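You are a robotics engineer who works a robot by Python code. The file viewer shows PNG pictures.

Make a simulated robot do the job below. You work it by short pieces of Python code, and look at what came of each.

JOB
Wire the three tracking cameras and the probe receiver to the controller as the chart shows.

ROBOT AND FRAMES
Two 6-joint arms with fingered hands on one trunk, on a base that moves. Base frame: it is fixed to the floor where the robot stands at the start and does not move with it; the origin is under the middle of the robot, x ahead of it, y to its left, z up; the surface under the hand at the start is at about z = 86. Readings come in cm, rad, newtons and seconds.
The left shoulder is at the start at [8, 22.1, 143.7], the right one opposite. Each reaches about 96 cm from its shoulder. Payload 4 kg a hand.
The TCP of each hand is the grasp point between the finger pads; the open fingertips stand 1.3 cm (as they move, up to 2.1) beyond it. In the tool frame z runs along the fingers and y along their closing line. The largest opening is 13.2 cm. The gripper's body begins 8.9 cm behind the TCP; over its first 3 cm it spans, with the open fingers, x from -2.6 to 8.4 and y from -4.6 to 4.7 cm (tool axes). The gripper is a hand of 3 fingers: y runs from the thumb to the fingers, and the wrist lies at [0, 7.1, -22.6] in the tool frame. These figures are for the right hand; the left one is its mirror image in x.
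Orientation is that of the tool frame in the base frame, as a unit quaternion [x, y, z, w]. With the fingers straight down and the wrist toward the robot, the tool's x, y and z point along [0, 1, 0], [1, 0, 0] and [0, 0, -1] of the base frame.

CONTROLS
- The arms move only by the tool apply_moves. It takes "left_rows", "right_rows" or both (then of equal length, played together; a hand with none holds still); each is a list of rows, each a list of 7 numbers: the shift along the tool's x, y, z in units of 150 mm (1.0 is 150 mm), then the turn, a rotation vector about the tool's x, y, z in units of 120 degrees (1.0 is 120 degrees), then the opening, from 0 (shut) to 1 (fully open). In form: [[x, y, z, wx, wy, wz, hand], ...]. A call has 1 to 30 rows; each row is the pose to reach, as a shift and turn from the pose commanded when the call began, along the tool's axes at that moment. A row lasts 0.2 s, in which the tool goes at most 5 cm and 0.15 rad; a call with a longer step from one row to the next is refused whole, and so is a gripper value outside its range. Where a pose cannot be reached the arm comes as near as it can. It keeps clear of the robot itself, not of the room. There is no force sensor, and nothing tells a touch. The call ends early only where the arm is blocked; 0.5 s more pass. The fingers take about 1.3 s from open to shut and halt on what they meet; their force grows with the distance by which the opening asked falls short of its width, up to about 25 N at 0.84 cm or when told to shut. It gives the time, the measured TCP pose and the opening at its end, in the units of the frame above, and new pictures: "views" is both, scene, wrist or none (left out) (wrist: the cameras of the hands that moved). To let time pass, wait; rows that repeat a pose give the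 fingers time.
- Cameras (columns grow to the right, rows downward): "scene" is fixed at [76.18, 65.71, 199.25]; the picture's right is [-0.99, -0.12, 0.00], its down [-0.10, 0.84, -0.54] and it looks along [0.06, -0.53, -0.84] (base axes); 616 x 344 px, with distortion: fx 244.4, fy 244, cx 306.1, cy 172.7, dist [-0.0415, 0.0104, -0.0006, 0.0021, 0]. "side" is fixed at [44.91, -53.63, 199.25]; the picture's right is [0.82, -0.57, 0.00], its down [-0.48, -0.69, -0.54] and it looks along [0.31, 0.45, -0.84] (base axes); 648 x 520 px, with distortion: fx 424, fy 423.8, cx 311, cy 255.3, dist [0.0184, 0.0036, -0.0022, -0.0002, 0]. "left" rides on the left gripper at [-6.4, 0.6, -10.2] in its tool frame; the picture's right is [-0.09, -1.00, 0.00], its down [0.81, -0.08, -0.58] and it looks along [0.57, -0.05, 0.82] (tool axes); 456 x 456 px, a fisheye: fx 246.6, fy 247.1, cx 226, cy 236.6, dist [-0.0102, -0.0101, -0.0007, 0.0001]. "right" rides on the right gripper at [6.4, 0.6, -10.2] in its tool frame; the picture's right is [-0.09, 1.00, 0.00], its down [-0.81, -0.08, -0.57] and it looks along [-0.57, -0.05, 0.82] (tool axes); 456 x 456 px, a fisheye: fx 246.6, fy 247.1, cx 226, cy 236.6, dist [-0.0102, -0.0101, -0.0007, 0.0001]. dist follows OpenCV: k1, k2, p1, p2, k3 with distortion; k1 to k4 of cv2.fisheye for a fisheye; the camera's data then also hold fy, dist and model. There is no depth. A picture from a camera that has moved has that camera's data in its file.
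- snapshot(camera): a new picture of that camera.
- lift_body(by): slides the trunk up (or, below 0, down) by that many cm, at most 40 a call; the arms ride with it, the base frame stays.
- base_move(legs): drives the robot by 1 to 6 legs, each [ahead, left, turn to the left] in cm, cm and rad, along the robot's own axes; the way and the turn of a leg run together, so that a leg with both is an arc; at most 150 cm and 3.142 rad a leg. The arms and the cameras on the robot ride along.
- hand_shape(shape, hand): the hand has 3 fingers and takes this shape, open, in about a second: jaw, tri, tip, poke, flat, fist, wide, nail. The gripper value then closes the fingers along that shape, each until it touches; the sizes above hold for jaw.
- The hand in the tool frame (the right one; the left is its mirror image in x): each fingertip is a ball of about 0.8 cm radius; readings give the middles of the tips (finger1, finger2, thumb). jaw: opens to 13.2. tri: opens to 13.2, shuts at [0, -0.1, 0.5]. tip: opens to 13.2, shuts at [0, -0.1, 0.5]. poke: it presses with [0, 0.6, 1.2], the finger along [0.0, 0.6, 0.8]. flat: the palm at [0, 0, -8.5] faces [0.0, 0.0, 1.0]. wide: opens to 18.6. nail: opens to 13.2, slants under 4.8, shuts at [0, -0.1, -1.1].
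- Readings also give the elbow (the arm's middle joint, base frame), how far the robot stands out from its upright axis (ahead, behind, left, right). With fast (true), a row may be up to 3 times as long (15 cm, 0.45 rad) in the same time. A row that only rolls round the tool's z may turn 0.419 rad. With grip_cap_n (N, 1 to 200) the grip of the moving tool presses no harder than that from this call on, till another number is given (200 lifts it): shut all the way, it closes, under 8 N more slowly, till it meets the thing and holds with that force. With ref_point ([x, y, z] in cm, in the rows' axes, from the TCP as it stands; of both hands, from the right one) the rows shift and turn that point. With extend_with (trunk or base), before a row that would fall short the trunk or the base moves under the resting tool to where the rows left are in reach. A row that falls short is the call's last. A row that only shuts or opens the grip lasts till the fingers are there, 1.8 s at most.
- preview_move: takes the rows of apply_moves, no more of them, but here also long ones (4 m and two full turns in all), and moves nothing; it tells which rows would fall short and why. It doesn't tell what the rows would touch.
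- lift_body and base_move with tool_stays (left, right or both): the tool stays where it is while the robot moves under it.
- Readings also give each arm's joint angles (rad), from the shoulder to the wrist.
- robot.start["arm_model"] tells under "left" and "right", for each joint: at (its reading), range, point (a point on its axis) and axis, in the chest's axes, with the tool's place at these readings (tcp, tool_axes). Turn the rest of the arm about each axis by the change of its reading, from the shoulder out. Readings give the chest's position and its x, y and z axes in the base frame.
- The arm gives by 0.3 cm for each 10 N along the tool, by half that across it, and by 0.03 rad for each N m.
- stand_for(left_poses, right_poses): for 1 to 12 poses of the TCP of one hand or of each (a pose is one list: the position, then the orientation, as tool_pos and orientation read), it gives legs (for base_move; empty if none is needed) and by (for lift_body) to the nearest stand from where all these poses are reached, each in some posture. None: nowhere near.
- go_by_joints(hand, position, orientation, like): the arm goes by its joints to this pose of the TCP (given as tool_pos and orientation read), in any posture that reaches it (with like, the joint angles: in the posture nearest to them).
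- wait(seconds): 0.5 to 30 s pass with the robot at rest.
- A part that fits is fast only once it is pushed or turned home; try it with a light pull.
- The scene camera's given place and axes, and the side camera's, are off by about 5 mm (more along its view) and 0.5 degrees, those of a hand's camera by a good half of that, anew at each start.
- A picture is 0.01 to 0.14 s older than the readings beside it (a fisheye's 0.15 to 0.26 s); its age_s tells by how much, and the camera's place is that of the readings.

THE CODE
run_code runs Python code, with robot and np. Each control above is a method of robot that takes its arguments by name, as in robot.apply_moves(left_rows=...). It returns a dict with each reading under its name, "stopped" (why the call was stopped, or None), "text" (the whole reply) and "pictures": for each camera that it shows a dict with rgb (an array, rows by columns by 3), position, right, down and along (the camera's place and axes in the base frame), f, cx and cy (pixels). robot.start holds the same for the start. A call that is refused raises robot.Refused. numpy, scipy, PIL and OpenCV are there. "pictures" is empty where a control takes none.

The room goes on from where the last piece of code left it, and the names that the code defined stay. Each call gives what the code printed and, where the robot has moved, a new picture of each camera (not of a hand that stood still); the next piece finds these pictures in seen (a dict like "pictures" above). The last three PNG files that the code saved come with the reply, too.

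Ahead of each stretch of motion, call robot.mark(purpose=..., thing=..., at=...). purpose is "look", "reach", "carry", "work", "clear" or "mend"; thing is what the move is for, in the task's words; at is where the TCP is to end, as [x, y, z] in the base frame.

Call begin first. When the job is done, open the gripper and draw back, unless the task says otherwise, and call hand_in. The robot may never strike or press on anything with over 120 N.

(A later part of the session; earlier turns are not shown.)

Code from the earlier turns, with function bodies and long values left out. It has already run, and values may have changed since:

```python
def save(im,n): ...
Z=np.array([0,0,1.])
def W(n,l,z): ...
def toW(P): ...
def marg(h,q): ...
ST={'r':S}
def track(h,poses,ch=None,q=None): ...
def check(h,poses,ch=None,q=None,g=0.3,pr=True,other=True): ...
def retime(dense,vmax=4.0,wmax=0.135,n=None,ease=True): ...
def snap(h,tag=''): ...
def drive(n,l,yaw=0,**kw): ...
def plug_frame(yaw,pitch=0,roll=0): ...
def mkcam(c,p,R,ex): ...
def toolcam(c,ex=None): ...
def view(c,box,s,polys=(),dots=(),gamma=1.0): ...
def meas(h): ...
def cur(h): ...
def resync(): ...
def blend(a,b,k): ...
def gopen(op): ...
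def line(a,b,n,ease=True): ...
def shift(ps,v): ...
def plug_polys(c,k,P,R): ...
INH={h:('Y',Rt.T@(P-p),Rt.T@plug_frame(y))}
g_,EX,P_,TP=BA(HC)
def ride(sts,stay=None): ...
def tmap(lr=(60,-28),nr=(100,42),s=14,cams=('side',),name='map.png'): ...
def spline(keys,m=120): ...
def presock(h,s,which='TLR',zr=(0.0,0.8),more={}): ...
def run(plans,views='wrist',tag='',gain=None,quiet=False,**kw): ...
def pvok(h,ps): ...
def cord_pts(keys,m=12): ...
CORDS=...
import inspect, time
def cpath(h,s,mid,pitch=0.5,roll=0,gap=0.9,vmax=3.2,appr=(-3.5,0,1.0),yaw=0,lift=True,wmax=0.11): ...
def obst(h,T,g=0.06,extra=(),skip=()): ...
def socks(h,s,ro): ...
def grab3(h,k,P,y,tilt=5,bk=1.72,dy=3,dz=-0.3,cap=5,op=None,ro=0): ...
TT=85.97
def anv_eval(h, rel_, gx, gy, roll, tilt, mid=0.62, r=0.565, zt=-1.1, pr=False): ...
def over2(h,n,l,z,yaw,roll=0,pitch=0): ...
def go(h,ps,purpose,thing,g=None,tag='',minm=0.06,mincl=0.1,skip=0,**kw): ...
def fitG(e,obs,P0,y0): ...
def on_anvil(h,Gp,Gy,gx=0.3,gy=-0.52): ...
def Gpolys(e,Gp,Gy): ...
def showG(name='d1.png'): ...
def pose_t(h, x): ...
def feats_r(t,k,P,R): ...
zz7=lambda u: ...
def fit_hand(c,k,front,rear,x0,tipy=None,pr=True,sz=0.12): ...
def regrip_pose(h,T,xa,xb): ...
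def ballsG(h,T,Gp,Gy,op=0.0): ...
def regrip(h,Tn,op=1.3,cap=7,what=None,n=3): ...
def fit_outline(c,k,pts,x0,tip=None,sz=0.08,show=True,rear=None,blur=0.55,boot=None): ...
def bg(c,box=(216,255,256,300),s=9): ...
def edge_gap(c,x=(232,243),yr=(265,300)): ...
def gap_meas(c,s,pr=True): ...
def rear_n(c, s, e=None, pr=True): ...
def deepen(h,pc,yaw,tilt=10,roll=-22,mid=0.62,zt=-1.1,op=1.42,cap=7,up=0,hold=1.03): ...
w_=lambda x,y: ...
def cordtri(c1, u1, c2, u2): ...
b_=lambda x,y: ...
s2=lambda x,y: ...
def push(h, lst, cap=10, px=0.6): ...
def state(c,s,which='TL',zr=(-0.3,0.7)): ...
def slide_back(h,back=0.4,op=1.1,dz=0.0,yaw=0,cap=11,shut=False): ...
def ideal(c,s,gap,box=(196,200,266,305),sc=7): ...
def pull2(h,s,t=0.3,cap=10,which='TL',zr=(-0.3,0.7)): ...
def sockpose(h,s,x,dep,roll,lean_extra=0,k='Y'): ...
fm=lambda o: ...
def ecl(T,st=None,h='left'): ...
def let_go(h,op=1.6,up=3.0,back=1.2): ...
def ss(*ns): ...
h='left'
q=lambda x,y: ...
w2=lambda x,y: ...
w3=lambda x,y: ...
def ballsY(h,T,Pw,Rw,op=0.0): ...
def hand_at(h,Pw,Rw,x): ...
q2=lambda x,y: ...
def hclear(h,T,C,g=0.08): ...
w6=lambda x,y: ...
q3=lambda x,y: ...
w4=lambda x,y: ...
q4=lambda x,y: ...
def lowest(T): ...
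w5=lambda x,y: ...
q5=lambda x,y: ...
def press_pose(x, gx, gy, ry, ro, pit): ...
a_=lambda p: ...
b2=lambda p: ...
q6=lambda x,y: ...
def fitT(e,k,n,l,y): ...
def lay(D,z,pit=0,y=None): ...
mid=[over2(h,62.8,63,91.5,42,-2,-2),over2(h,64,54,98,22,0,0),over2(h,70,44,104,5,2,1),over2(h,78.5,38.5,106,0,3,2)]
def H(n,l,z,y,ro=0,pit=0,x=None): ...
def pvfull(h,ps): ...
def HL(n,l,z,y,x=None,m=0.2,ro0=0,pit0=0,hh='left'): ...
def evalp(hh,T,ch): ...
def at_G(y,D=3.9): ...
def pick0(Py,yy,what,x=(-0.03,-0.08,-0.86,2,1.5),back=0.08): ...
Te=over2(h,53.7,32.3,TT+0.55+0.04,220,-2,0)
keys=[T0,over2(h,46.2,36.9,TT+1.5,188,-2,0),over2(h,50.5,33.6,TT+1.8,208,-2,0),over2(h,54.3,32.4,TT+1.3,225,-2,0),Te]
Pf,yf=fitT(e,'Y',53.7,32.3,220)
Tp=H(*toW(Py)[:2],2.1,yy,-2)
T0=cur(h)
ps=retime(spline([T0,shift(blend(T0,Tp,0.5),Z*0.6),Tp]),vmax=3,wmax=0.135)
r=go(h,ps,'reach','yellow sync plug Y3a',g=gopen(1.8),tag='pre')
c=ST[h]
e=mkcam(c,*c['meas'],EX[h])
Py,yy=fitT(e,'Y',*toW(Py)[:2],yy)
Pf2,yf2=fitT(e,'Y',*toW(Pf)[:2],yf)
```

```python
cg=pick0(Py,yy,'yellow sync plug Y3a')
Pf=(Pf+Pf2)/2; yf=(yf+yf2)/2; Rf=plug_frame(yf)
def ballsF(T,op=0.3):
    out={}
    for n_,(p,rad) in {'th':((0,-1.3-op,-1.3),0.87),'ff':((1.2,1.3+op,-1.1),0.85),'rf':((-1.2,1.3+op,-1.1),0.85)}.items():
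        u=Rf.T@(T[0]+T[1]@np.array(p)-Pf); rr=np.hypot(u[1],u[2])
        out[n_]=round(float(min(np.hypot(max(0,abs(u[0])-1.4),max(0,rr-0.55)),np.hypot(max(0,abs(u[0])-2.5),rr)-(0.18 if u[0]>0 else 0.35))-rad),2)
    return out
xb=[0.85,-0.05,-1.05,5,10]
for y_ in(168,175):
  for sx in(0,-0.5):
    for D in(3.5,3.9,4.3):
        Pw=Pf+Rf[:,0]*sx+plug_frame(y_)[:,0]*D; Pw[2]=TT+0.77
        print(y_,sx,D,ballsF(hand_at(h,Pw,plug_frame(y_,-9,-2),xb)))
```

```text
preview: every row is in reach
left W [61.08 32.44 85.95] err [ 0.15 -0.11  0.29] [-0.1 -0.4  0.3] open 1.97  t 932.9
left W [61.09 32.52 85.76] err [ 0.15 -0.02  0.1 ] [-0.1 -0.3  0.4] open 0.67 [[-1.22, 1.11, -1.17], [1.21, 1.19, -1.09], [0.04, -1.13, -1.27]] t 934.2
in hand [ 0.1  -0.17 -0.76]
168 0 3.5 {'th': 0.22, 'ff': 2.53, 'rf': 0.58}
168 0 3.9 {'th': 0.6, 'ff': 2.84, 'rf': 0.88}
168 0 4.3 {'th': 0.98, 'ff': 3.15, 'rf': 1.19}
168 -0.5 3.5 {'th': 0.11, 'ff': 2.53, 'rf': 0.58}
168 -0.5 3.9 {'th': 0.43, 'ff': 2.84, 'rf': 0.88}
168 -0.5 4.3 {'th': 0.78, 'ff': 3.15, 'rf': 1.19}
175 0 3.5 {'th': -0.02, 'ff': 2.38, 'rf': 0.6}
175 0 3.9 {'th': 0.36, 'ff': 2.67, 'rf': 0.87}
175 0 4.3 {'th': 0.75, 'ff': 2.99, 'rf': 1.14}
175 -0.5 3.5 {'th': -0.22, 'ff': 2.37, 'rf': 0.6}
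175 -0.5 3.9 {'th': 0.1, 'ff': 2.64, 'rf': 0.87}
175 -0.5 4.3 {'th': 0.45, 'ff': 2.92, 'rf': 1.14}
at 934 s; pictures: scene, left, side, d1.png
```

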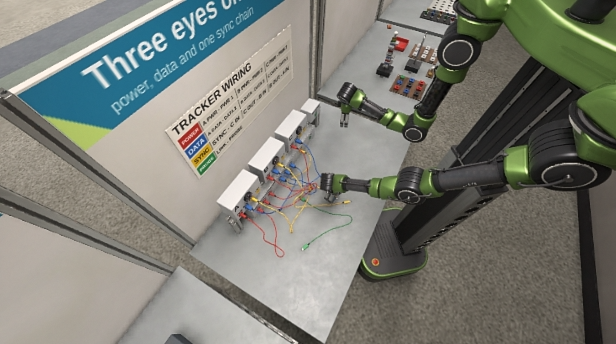

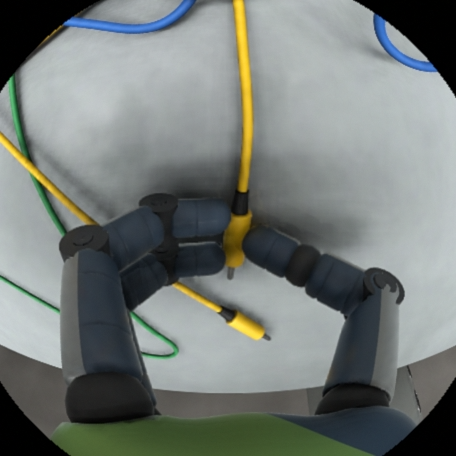

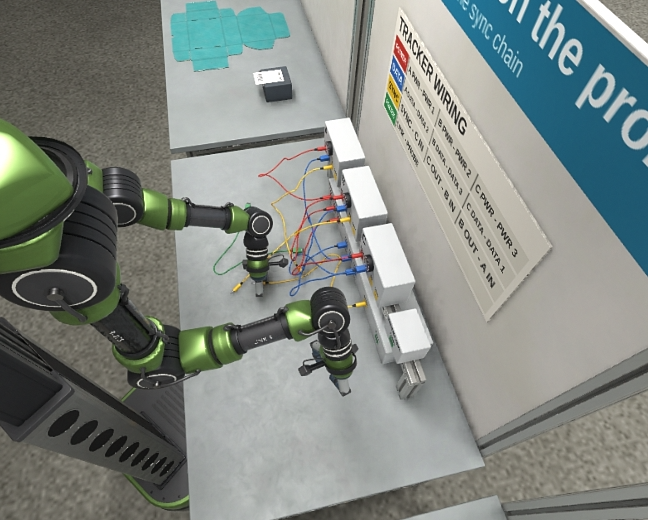

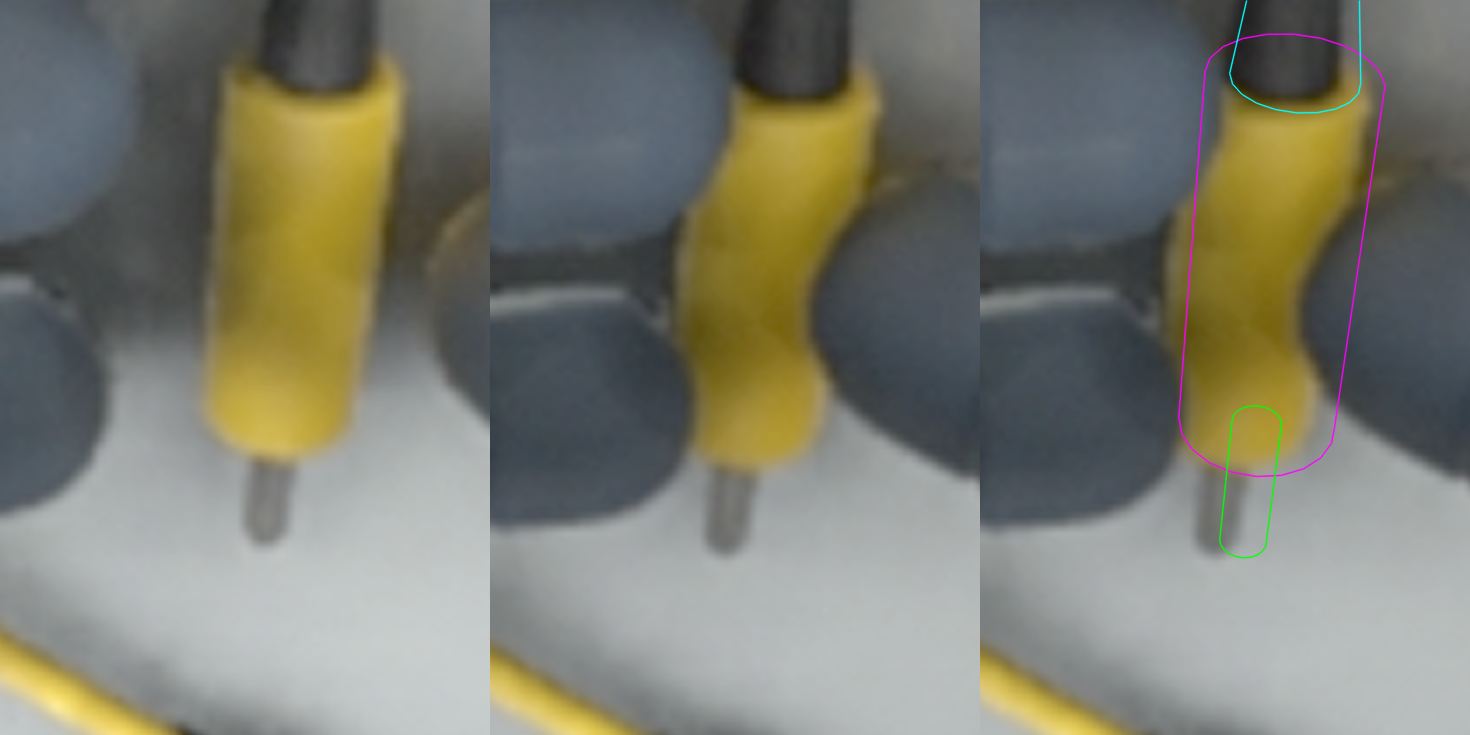

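```python
INH[h]=('Y',np.array([0.08,-0.04,-0.72]),INH[h][2])
yy=171; dd=np.array([np.cos(np.radians(yy)),np.sin(np.radians(yy))]); Fp=toW(Pf)[:2]
def lay(D,z,pit=0,y=None): return over2(h,*(Fp+D*dd),TT+z,y or yy,-2,pit)
T0=cur(h); lift=[shift(T0,Z*d_) for d_ in (0.35,0.8,1.5)]
Tov=lay(8.0,2.3,-2); Te=lay(4.0,1.5,-6)
ps=lift+retime(spline([lift[-1],over2(h,57,32.4,TT+2.4,171,-2,0),lay(1.5,2.45),Tov]),vmax=1.9,wmax=0.08)+retime(spline([Tov,shift(lay(5.5,2.0,-4),Z*0.0),Te]),vmax=1.5,wmax=0.08)
print(len(ps),[min(ballsF(p,0).values()) for p in ps])
r=go(h,ps,'carry','yellow sync plug Y3a over the rest',tag='lay',skip=3,grip_cap_n=5)
c=ST[h]; e=mkcam(c,*c['meas'],EX[h])
save(view(c,(176,90,316,300),5,gamma=0.6,polys=plug_polys(e,'Y',Pf,Rf)+plug_polys(toolcam(c),*INH[h])),'d1.png')
```

```text
19 [3.32, 3.41, 3.62, 3.2, 2.28, 1.35, 1.19, 1.19, 1.0, 1.61, 2.54, 3.75, 4.76, 5.21, 4.84, 4.01, 2.88, 2.1, 1.71]
left {'n': 16, 'marg': np.float64(0.41), 'at': 10, 'jstep': np.float64(0.21), 'clear': (0.8, 8, 12), 'cat': 15, 'other': np.float64(22.7), 'qend': [-0.6, 0.02, 1.36, 0.63, -1.51, 1.19]}
preview: every row is in reach
left W [49.69 32.75 86.77] err [-0.12 -0.1   0.01] [-0.2 -0.1 -0.1] open 0.65 [[-1.22, 1.11, -1.17], [1.21, 1.19, -1.09], [0.06, -1.19, -1.4]] t 939.2
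at 939 s; pictures: scene, left, side, d1.png
```

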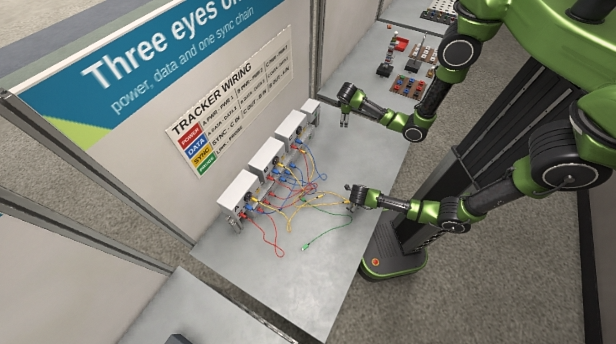

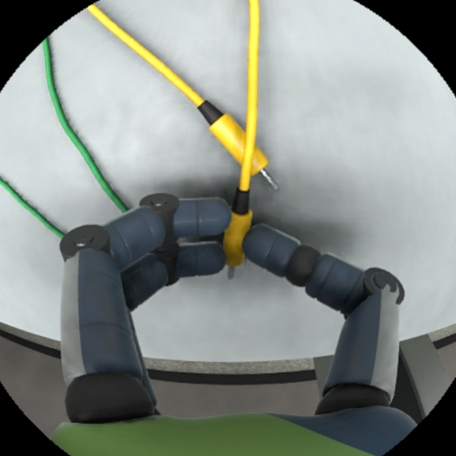

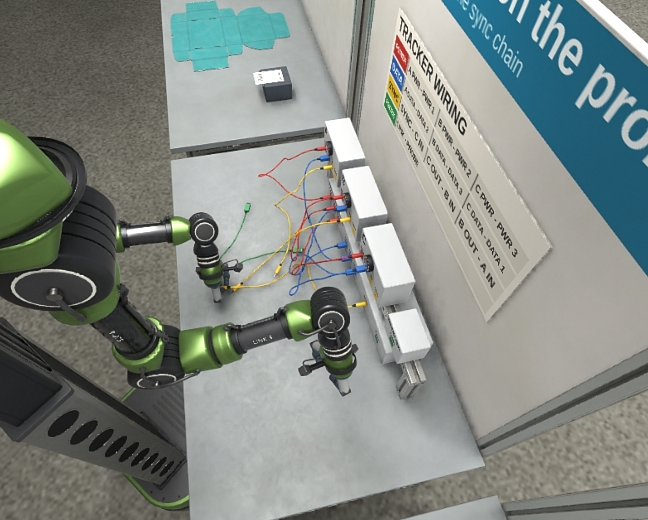

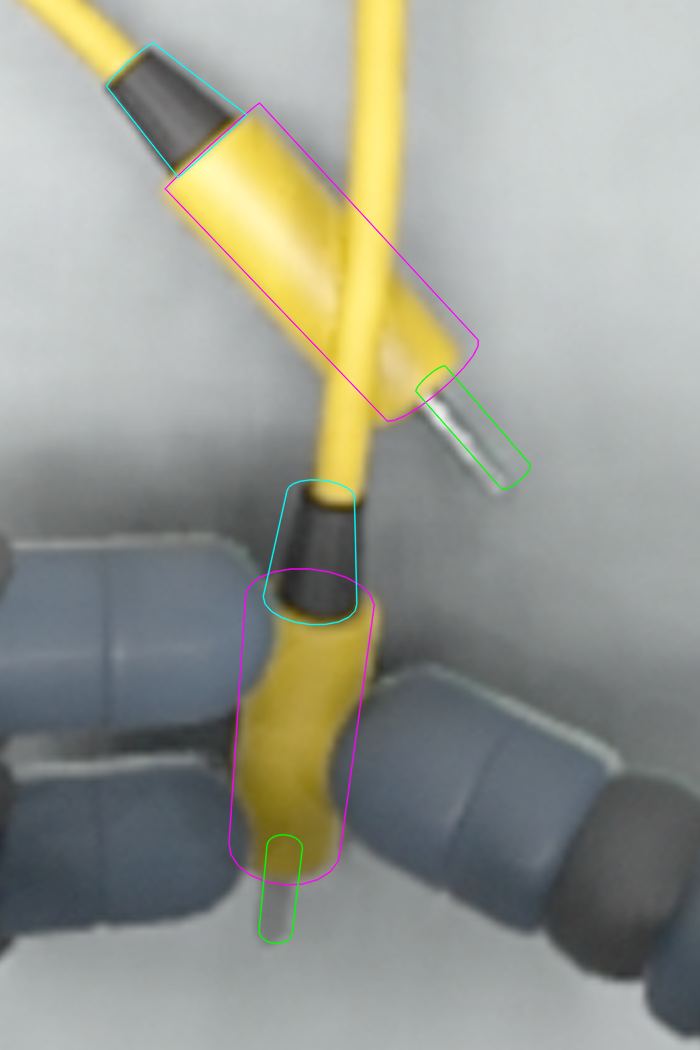

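```python
def set_and_slide(pc2,yy,pit,xb,op=1.7):
    c=ST[h]; off=toW(cur(h)[0]-c['meas'][0])[:2]*0.7; zc=TT+0.55+1.4*np.sin(np.radians(-pit))
    Ts=over2(h,*(pc2+off),zc+0.02,yy,-2,pit); print(lowest(Ts))
    Pw=W(*pc2,zc); Rw=plug_frame(yy,pit,-2); Tn=shift(hand_at(h,Pw,Rw,xb),W(*off,0)); print(lowest(Tn))
    r=go(h,line(cur(h),Ts,3),'carry','set the yellow sync plug down with its tail raised',tag='set',mincl=-0.6,grip_cap_n=5,gain=0); c1=ST[h]
    assert r
    robot.mark(purpose='reach',thing='rear grip on the yellow sync plug',at=Tn[0].tolist())
    r=run({h:([Ts,Ts]+line(Ts,Tn,3),gopen(op))},tag='loose',grip_cap_n=5,gain=0); c=ST[h]; e=mkcam(c,*c['meas'],EX[h])
    save(np.hstack([view(c1,(186,130,276,305),5,gamma=0.6),view(c,(186,130,276,305),5,gamma=0.6),view(c,(186,130,276,305),5,gamma=0.6,polys=plug_polys(e,'Y',Pw,Rw))]),'d1.png'); return Tn,Pw,Rw
lf=np.array([-dd[1],dd[0]]); pc2=Fp+3.9*dd-0.35*lf
Tn,Pw,Rw=set_and_slide(pc2,yy,-9,[0.85,-0.08,-1.05,5,10])
```

```text
{'f1': 0.26, 'f2': 0.58, 'th': 0.32, 'body': 7.99}
{'f1': 0.02, 'f2': -0.03, 'th': -0.01, 'body': 7.82}
left {'n': 3, 'marg': np.float64(0.52), 'at': 0, 'jstep': np.float64(0.03), 'clear': (0.1, 8, 0), 'cat': 2, 'other': np.float64(26.1), 'qend': [-0.59, 0.01, 1.35, 0.64, -1.46, 1.13]}
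preview: every row is in reach
left W [50.08 33.27 86.16] err [0.04 0.05 0.1 ] [ 0.2  0.3 -0.1] open 0.65 [[-1.22, 1.11, -1.17], [1.21, 1.19, -1.09], [0.06, -1.19, -1.4]] t 940.1
left W [50.72 33.1  85.91] err [0.04 0.03 0.24] [ 0.1  0.1 -0.1] open 1.72  t 942.4
at 942 s; pictures: scene, left, side, d1.png
```

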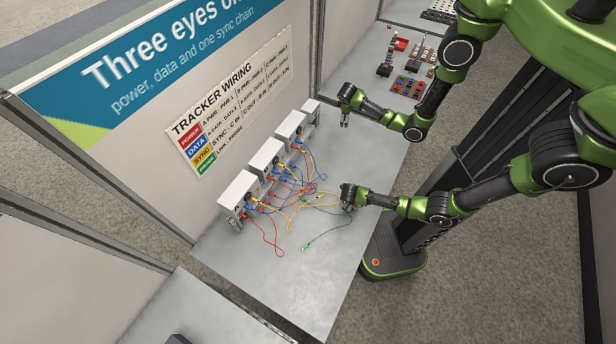

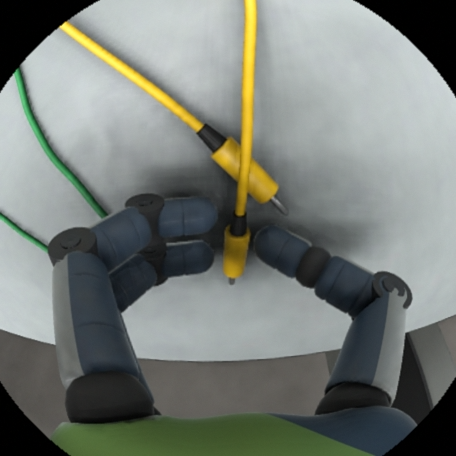

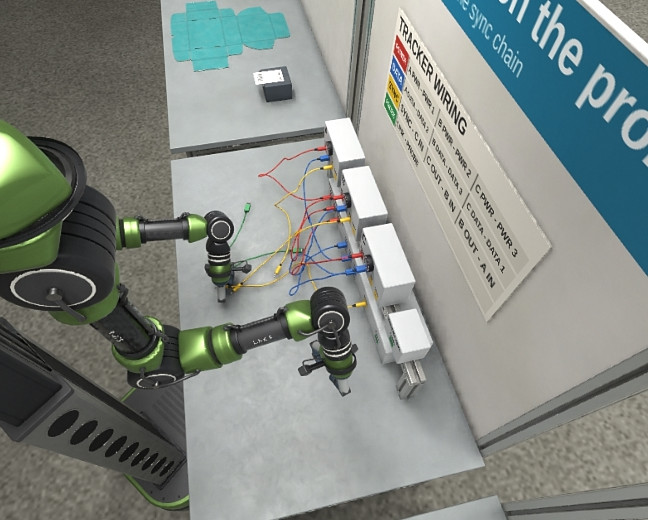

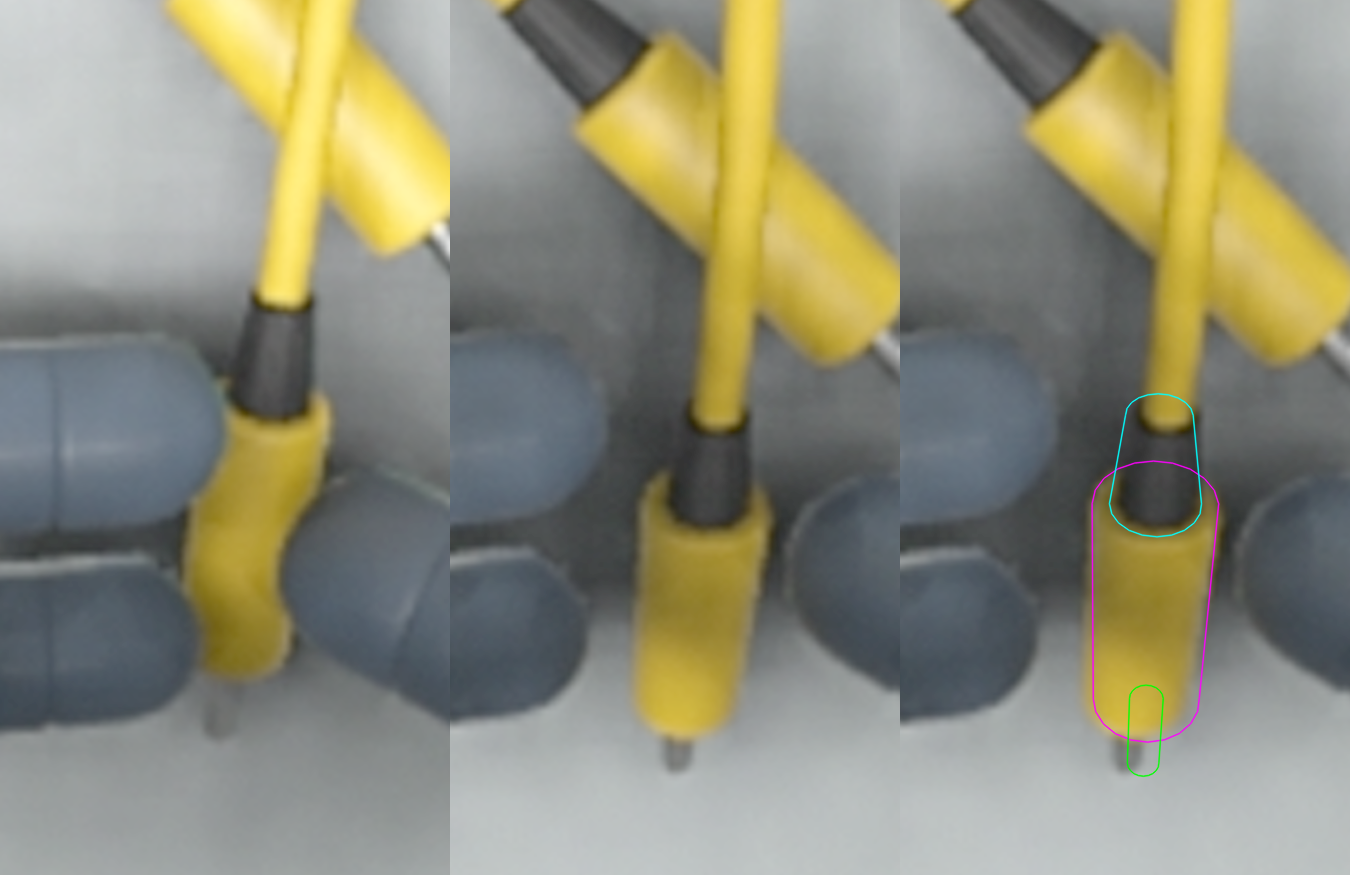

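```python
Tn2=shift(Tn,Tn[1][:,0]*0.14+Z*0.03)
r=run({h:([Tn2]*3,0)},tag='shut',grip_cap_n=6,gain=0); c1=ST[h]
robot.mark(purpose='carry',thing='yellow sync plug to C IN',at=(Tn2[0]+Z*1.8).tolist())
r=run({h:([shift(Tn2,Z*0.5),shift(Tn2,Z*1.1),shift(Tn2,Z*2.0)],0)},tag='lift',grip_cap_n=6,gain=0); c=ST[h]
save(np.hstack([view(x_,(196,200,266,305),7,gamma=0.6) for x_ in (c1,c)]),'d1.png')
tmap(lr=(70,0),nr=(92,36),s=12,cams=('side','scene'))
```

```text
left W [50.68 33.1  85.73] err [ 0.13 -0.    0.02] [ 0.   0.1 -0.1] open 0.77 [[-1.21, 1.1, -1.1], [1.15, 1.29, -1.15], [0.01, -1.21, -1.38]] t 943.5
left W [50.57 33.16 87.84] err [0.03 0.05 0.13] [ 0.1  0.1 -0.1] open 0.68 [[-1.21, 1.1, -1.1], [1.2, 1.05, -1.09], [0.01, -1.21, -1.38]] t 944.7
at 945 s; pictures: scene, left, side, d1.png, map.png
```

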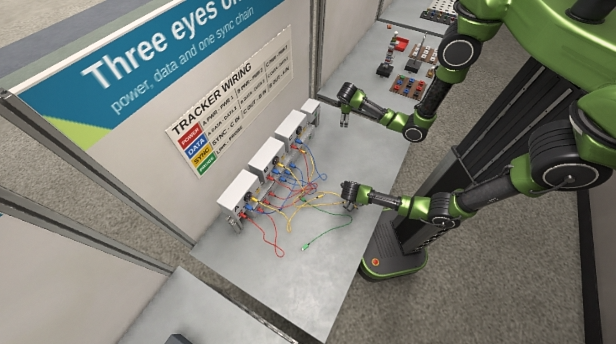

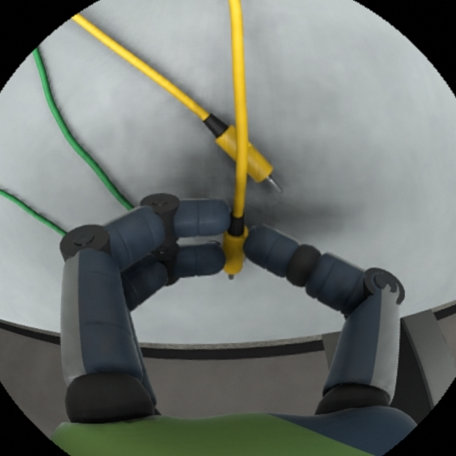

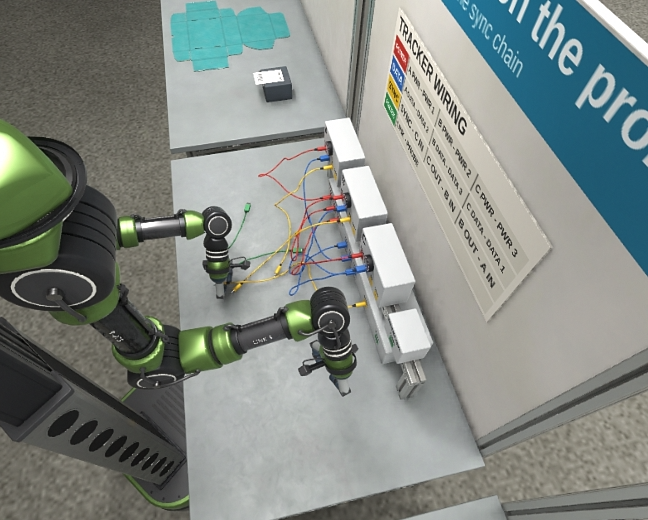

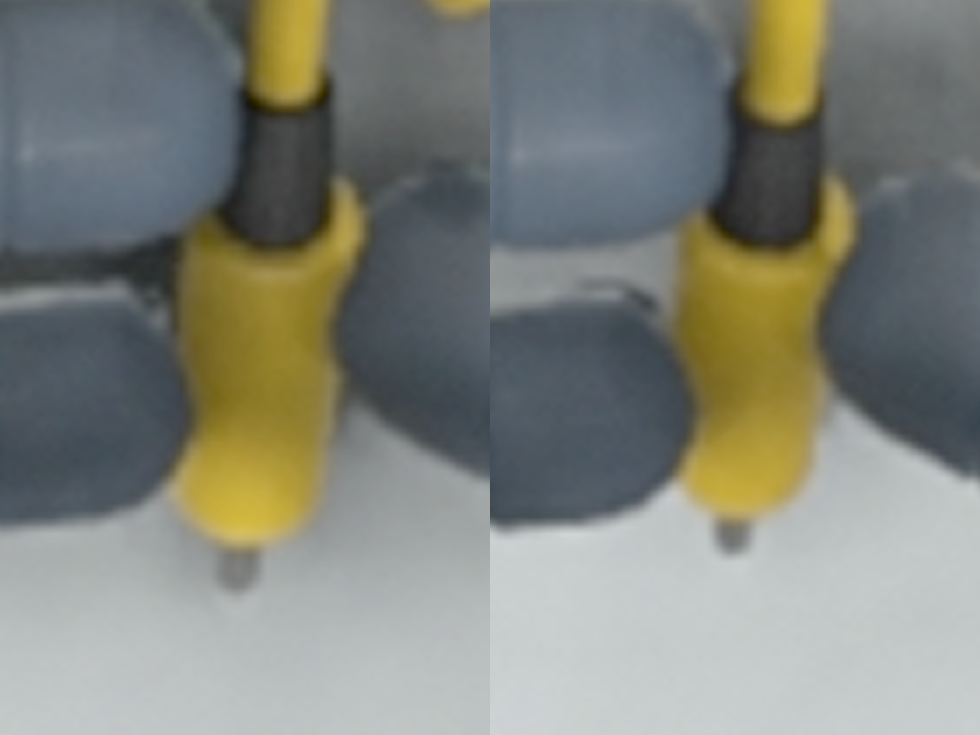

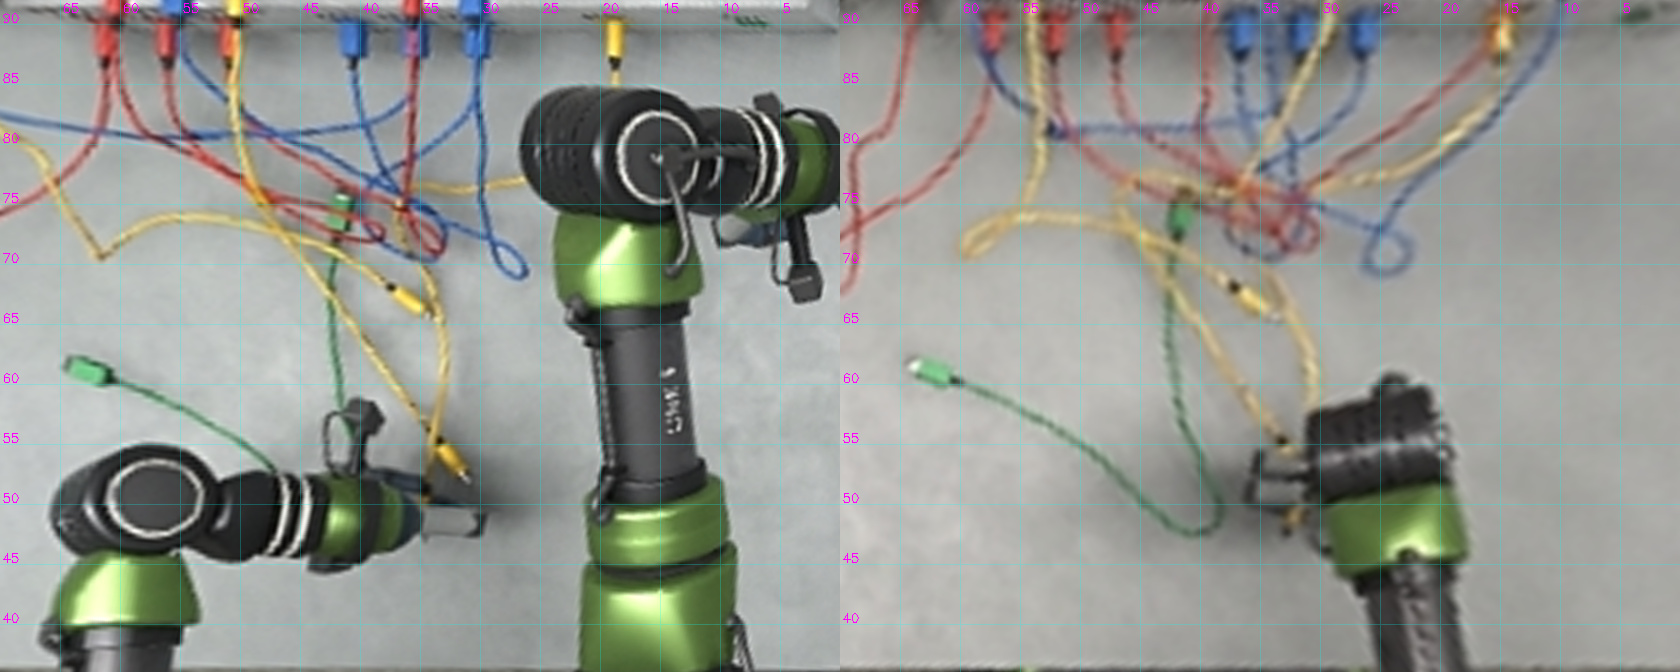

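```python
x1=fit_outline(c1,'Y',[(180,250),(180,330),(177,480),(243,546),(200,533),(292,530),(364,220),(335,400),(323,470)],[0.88,-0.05,-0.85,3,9],tip=(238,594),rear=(273,250),sz=0.05,blur=0.35,show=False)
x=fit_outline(c,'Y',[(679,245),(678,320),(681,470),(742,520),(703,508),(785,507),(857,220),(823,400),(812,460)],[0.85,-0.08,-0.75,3,15],tip=(732,556),rear=(767,250),sz=0.05,blur=0.35)
print(c1['meas'][0][2]-TT,(c1['meas'][0]+c1['meas'][1]@pose_t(h,x1)[0])[2]-TT)
```

```text
in hand: mid 0.92 y -0.03 z -0.79 yaw 2.5 tilt 9.1 res [-0.1  0.4  1.   0.  -0.1  0.8 -0.1  0.3  0.5  0.1 -0.5  0.1 -0.2  0.4
  0. ]
in hand: mid 0.89 y -0.07 z -0.64 yaw 2.5 tilt 14.3 res [ 0.2  0.7  1.6 -0.2  0.   0.2  0.4  0.8  0.9  0.2 -0.7  0.1 -0.2  0.8
 -0. ]
-0.2430610962962021 0.5636953664036639
at 945 s; pictures: d2.png
```

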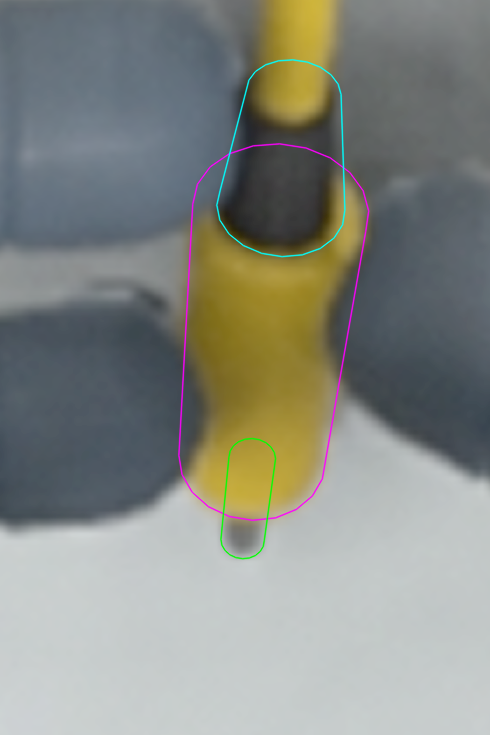

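```python
xh=np.array([0.82,-0.07,-0.78,2.5,14.0]); INH[h]=('Y',*pose_t(h,xh)); s='CIN'
ride([(19.2,13.3,157.15,y_) for y_ in (30,20,10,0)])
T0=cur(h); ps=[shift(T0,Z*z_) for z_ in(0.6,1.6,2.4,2.8)]
r=go(h,ps,'carry','yellow sync plug to C IN',tag='lift',grip_cap_n=6,gain=0); c1=ST[h]
robot.mark(purpose='carry',thing='yellow sync plug to C IN',at=W(56,8.7,90.6).tolist())
r=drive(19.2,13.3,0); resync(); print(r['stopped'],toW(cur(h)[0]),toW(cur('right')[0]))
time.sleep(0.3); c=snap(h); c['meas']=meas(h); c['est']=cur(h)
save(np.hstack([view(x_,(196,200,266,305),7,gamma=0.6) for x_ in (c1,c)]),'d1.png')
tmap(lr=(70,-10),nr=(92,36),s=11,cams=('side','scene'))
```

```text
(19.2, 13.3, 157.15, 30) L (np.float64(0.38), [53.8, 28.0, 87.3]) (1.4, 8, 6) R (np.float64(0.31), [70.0, -10.8, 101.3]) (15.2, 8, 12) between 25.4
(19.2, 13.3, 157.15, 20) L (np.float64(0.38), [55.8, 21.8, 87.3]) (1.4, 8, 6) R (np.float64(0.31), [65.0, -19.3, 101.3]) (15.2, 8, 12) between 25.4
(19.2, 13.3, 157.15, 10) L (np.float64(0.38), [56.7, 15.3, 87.3]) (1.4, 8, 6) R (np.float64(0.31), [58.7, -26.8, 101.3]) (15.2, 8, 12) between 25.4
(19.2, 13.3, 157.15, 0) L (np.float64(0.38), [56.5, 8.7, 87.3]) (1.4, 8, 6) R (np.float64(0.31), [51.1, -33.0, 101.3]) (15.2, 8, 12) between 25.4
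left {'n': 4, 'marg': np.float64(0.3), 'at': 3, 'jstep': np.float64(0.04), 'clear': (2.4, 8, 6), 'cat': 0, 'other': np.float64(25.5), 'qend': [-0.59, 0.1, 1.37, 0.63, -1.71, 1.26]}
preview: every row is in reach
left W [50.52 33.16 90.52] err [-0.02  0.05  0.01] [ 0.1  0.1 -0.1] open 0.68 [[-1.21, 1.1, -1.1], [1.2, 1.05, -1.09], [0.01, -1.21, -1.38]] t 945.9
base W [19.39 13.56  0.  ] -0.07 948.3
None [56.22941579  8.96962097 90.55      ] [ 50.99784391 -33.00704344 101.64      ]
at 948 s; pictures: scene, right, left, side, d1.png, map.png
```

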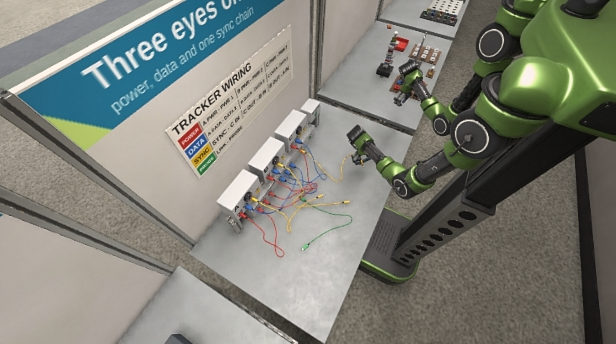

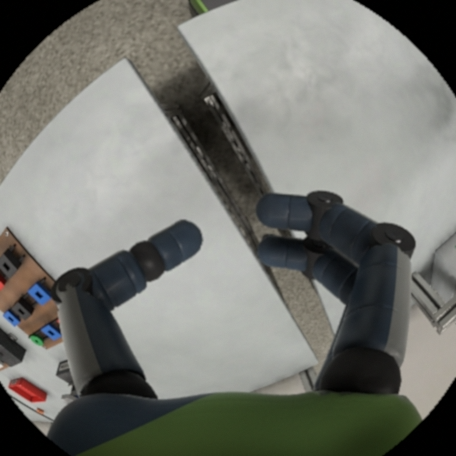

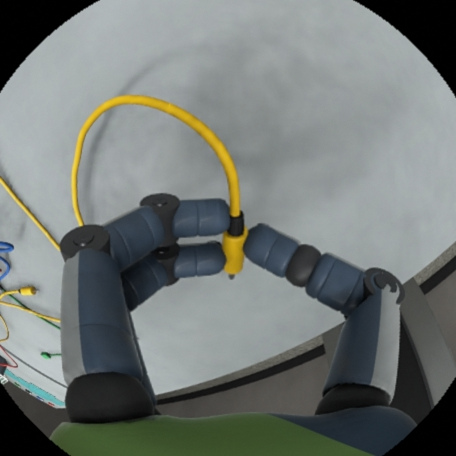

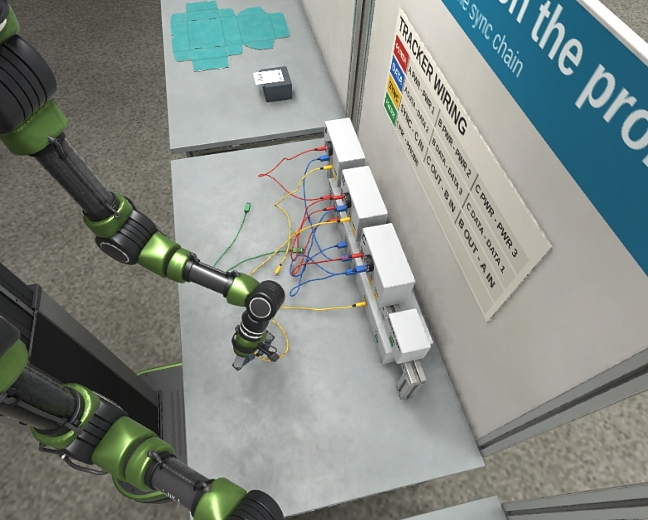

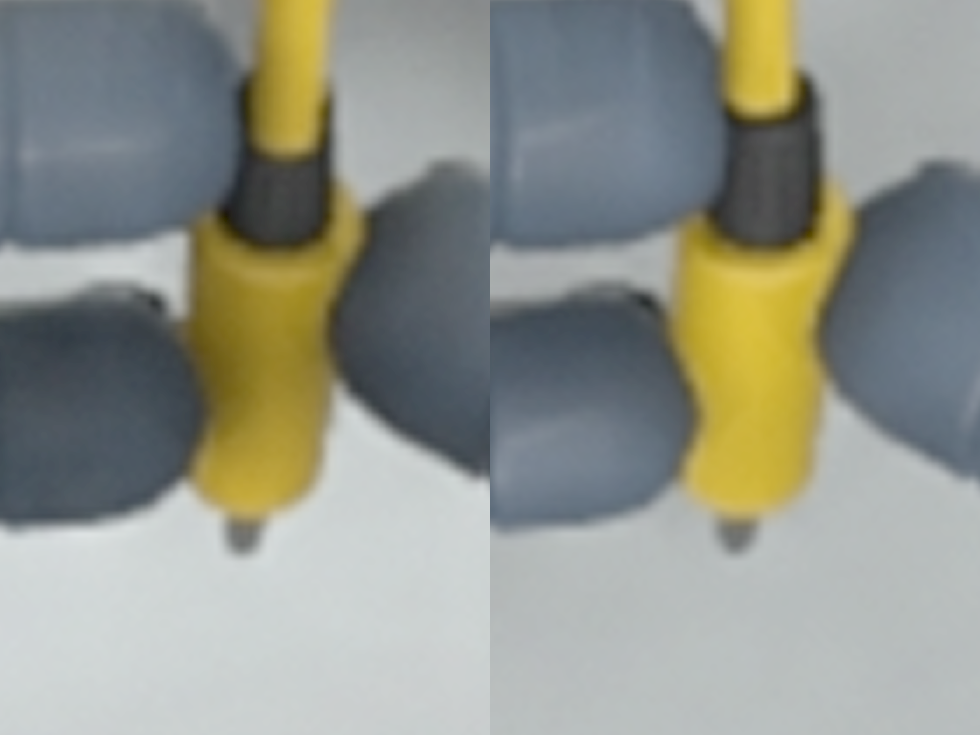

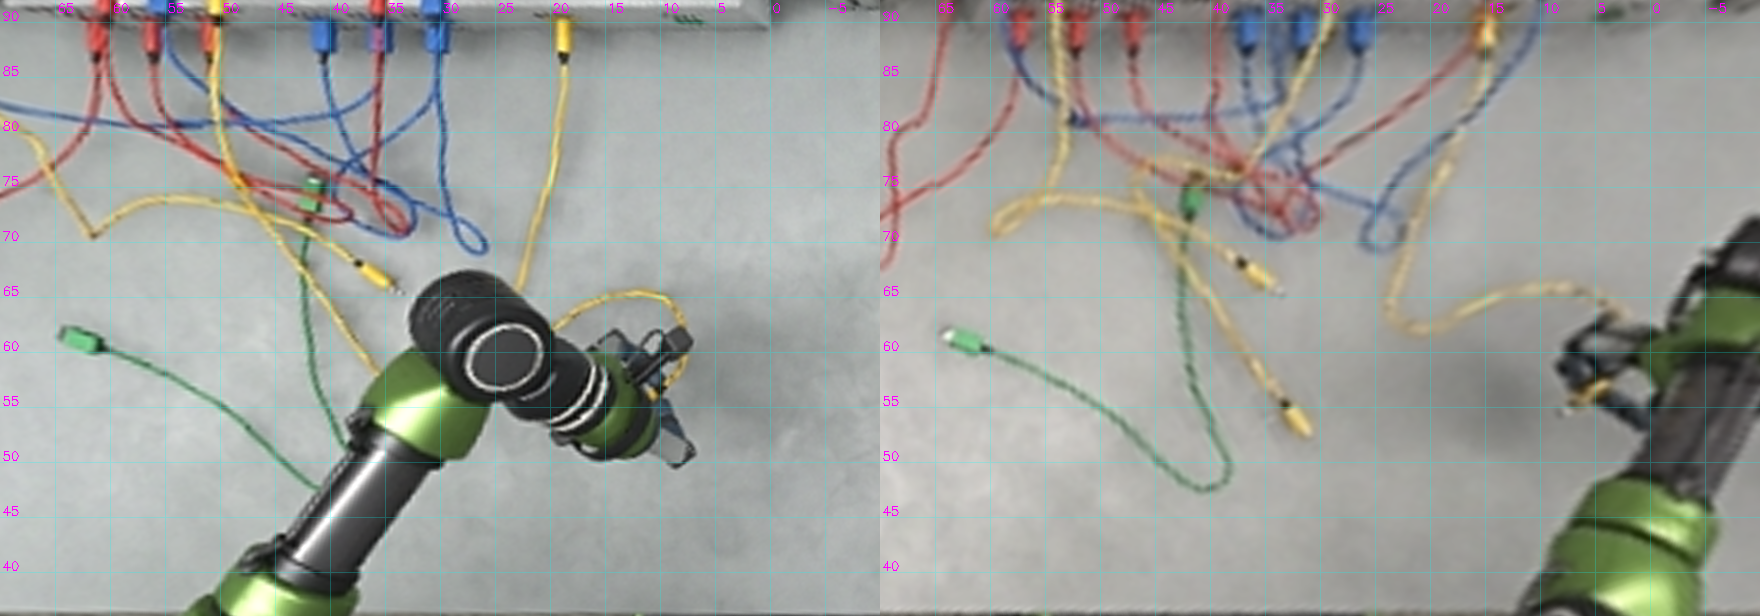

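```python
x=fit_outline(c,'Y',[(676,245),(676,320),(683,470),(745,521),(703,508),(790,508),(857,220),(823,400),(814,460)],list(xh),tip=(736,555),rear=(767,251),sz=0.05,blur=0.35)
xh=x; INH[h]=('Y',*pose_t(h,x))
for roll in(0,3,6): T=sockpose(h,s,x,1.2,roll,0); print(roll,obst(h,T),ecl(T))
mid=[HL(57.5,12,7.5,100,xh,pit0=-8),HL(62.5,15.5,13,60,xh,pit0=-4),HL(70.5,16.8,18,22,xh),over2(h,78.5,17.2,105.5,3,3,2)]
ps=cpath(h,s,mid,pitch=1.0,roll=4,gap=0.9,vmax=3.0,lift=False,wmax=0.11)
print(len(ps),{k:min(hclear(h,p,C) for p in ps) for k,C in CORDS.items()},obst(h,ps[-1])); d=check(h,ps,g=0.08); print(pvfull(h,ps))
```

```text
in hand: mid 0.86 y -0.06 z -0.69 yaw 3.1 tilt 14.6 res [ 0.1  0.5  1.7 -0.2  0.  -0.   0.1  1.   0.9  0.1 -0.5  0.1 -0.2  0.7
  0. ]
0 {'tip': 0.45, 'face': 0.69, 'lens': 1.26, 'CDATA': 0.32} (0.41, [30.0, 11.0])
3 {'tip': 0.45, 'face': 0.69, 'lens': 1.16, 'CDATA': 0.48} (0.38, [31.0, 11.0])
6 {'tip': 0.45, 'face': 0.69, 'lens': 1.07, 'CDATA': 0.62} (0.32, [31.0, 10.0])
(57.5, 12, 7.5, 100) roll,pitch (np.int64(-20), np.int64(-16)) (0.21, [10.0, 20.0])
Traceback (most recent call last):
  File "code689", line 4, in <module>
    mid=[HL(57.5,12,7.5,100,xh,pit0=-8),HL(62.5,15.5,13,60,xh,pit0=-4),HL(70.5,16.8,18,22,xh),over2(h,78.5,17.2,105.5,3,3,2)]
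                                        ~~^^^^^^^^^^^^^^^^^^^^^^^^^^^^
  File "code672", line 10, in HL
    print((n,l,z,y),'roll,pitch',best[2:],ecl(best[1],None,hh)); return best[1]
                                 ~~~~^^^^
TypeError: 'NoneType' object is not subscriptable
at 948 s; pictures: d2.png
```

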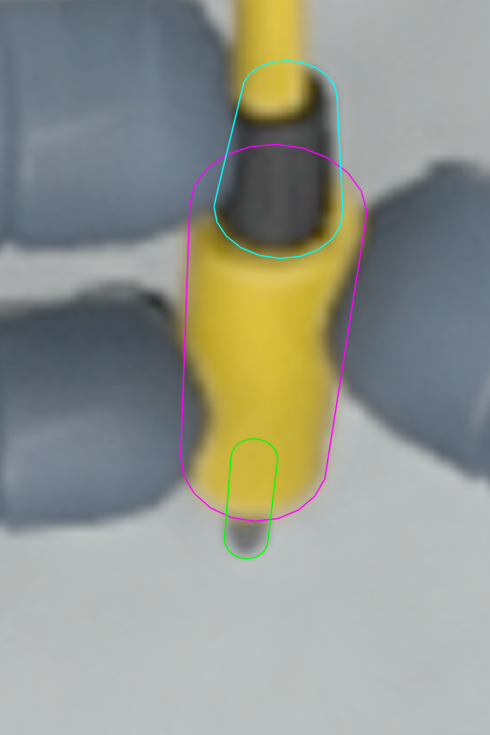

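```python
mid=[HL(58.5,11,4.8,98,xh,m=0.16,pit0=-8),HL(62.5,13.5,5.5,60,xh,m=0.16,pit0=-4),HL(67,15,10,24,xh,m=0.16),HL(73,16.3,16.5,6,xh,m=0.16),over2(h,79.5,17.2,104.8,1,3,2)]
ps=cpath(h,s,mid,pitch=1.0,roll=3,gap=0.9,vmax=3.0,lift=False,wmax=0.12)
print(len(ps),{k:min(hclear(h,p,C) for p in ps) for k,C in CORDS.items()},obst(h,ps[-1])); d=check(h,ps,g=0.08); print(pvfull(h,ps)); print([float(round(marg(h,q_),2)) for q_ in track(h,ps)])
```

```text
(58.5, 11, 4.8, 98) roll,pitch (np.int64(-12), np.int64(-16)) (0.18, [14.0, 17.0])
(62.5, 13.5, 5.5, 60) roll,pitch (np.int64(-24), np.int64(-4)) (0.19, [12.0, 18.0])
(67, 15, 10, 24) roll,pitch (np.int64(-16), np.int64(4)) (0.18, [13.0, 18.0])
(73, 16.3, 16.5, 6) roll,pitch (np.int64(-8), np.int64(4)) (0.18, [16.0, 16.0])
26 {'B1': 16.5, 'B2': 1.1, 'B3': 18.4, 'R2': 3.3, 'R1': 37.8, 'Y2': 20.9, 'R3': 16.7, 'Y1': 14.3} {'tip': 2.5, 'face': 2.75, 'lens': 3.03, 'CDATA': 1.39}
left {'n': 26, 'marg': np.float64(0.17), 'at': 6, 'jstep': np.float64(0.16), 'clear': (2.3, 4, 14), 'cat': 25, 'other': np.float64(22.5), 'qend': [-0.47, 0.57, 0.98, -0.8, -1.65, -1.08]}
every row is in reach
left fingertips at the last pose, as now bent (base frame): [[83.6, -16.9, 102.7], [85.6, -17.9, 103.3], [85.5, -15.3, 103.3]]
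[0.28, 0.26, 0.23, 0.21, 0.19, 0.18, 0.17, 0.17, 0.18, 0.18, 0.19, 0.2, 0.2, 0.19, 0.19, 0.19, 0.18, 0.19, 0.19, 0.19, 0.18, 0.18, 0.21, 0.28, 0.33, 0.36]
at 948 s; pictures: scene, side
```

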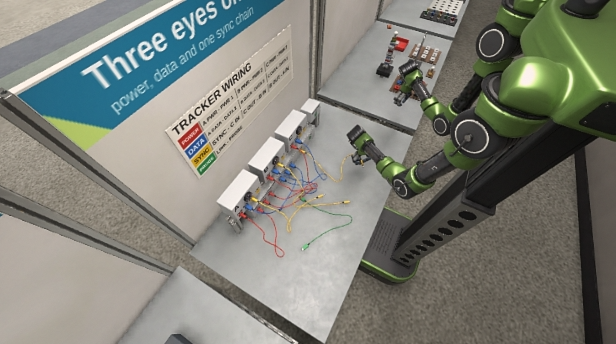

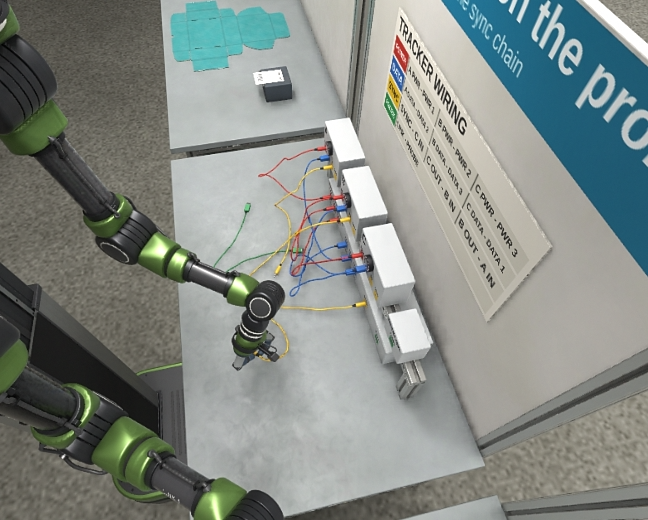

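```python
r=go(h,ps,'carry','yellow sync plug to C IN',tag='carry',grip_cap_n=6)
if r: c=presock(h,s)
```

```text
left {'n': 26, 'marg': np.float64(0.17), 'at': 6, 'jstep': np.float64(0.16), 'clear': (2.3, 4, 14), 'cat': 25, 'other': np.float64(22.5), 'qend': [-0.47, 0.57, 0.98, -0.8, -1.65, -1.08]}
preview: every row is in reach
left W [ 85.14  17.19 102.09] err [ 0.01 -0.17  0.08] [0.2 0.1 0.2] open 0.65 [[-1.21, 1.1, -1.1], [1.2, 1.05, -1.09], [-0.02, -1.1, -1.28]] t 954.0
loc-cmd [-0.02 -0.12 -0.06] loc-meas [-0.03 -0.04 -0.1 ] res {'T': 0.0, 'L': 0.01, 'R': 0.01}
tip-socket [-0.86 -0.15  0.05] yaw 0.2 pitch 0.9 roll 3.2 lean 15.5
at 954 s; pictures: scene, left, side, d1.png
```

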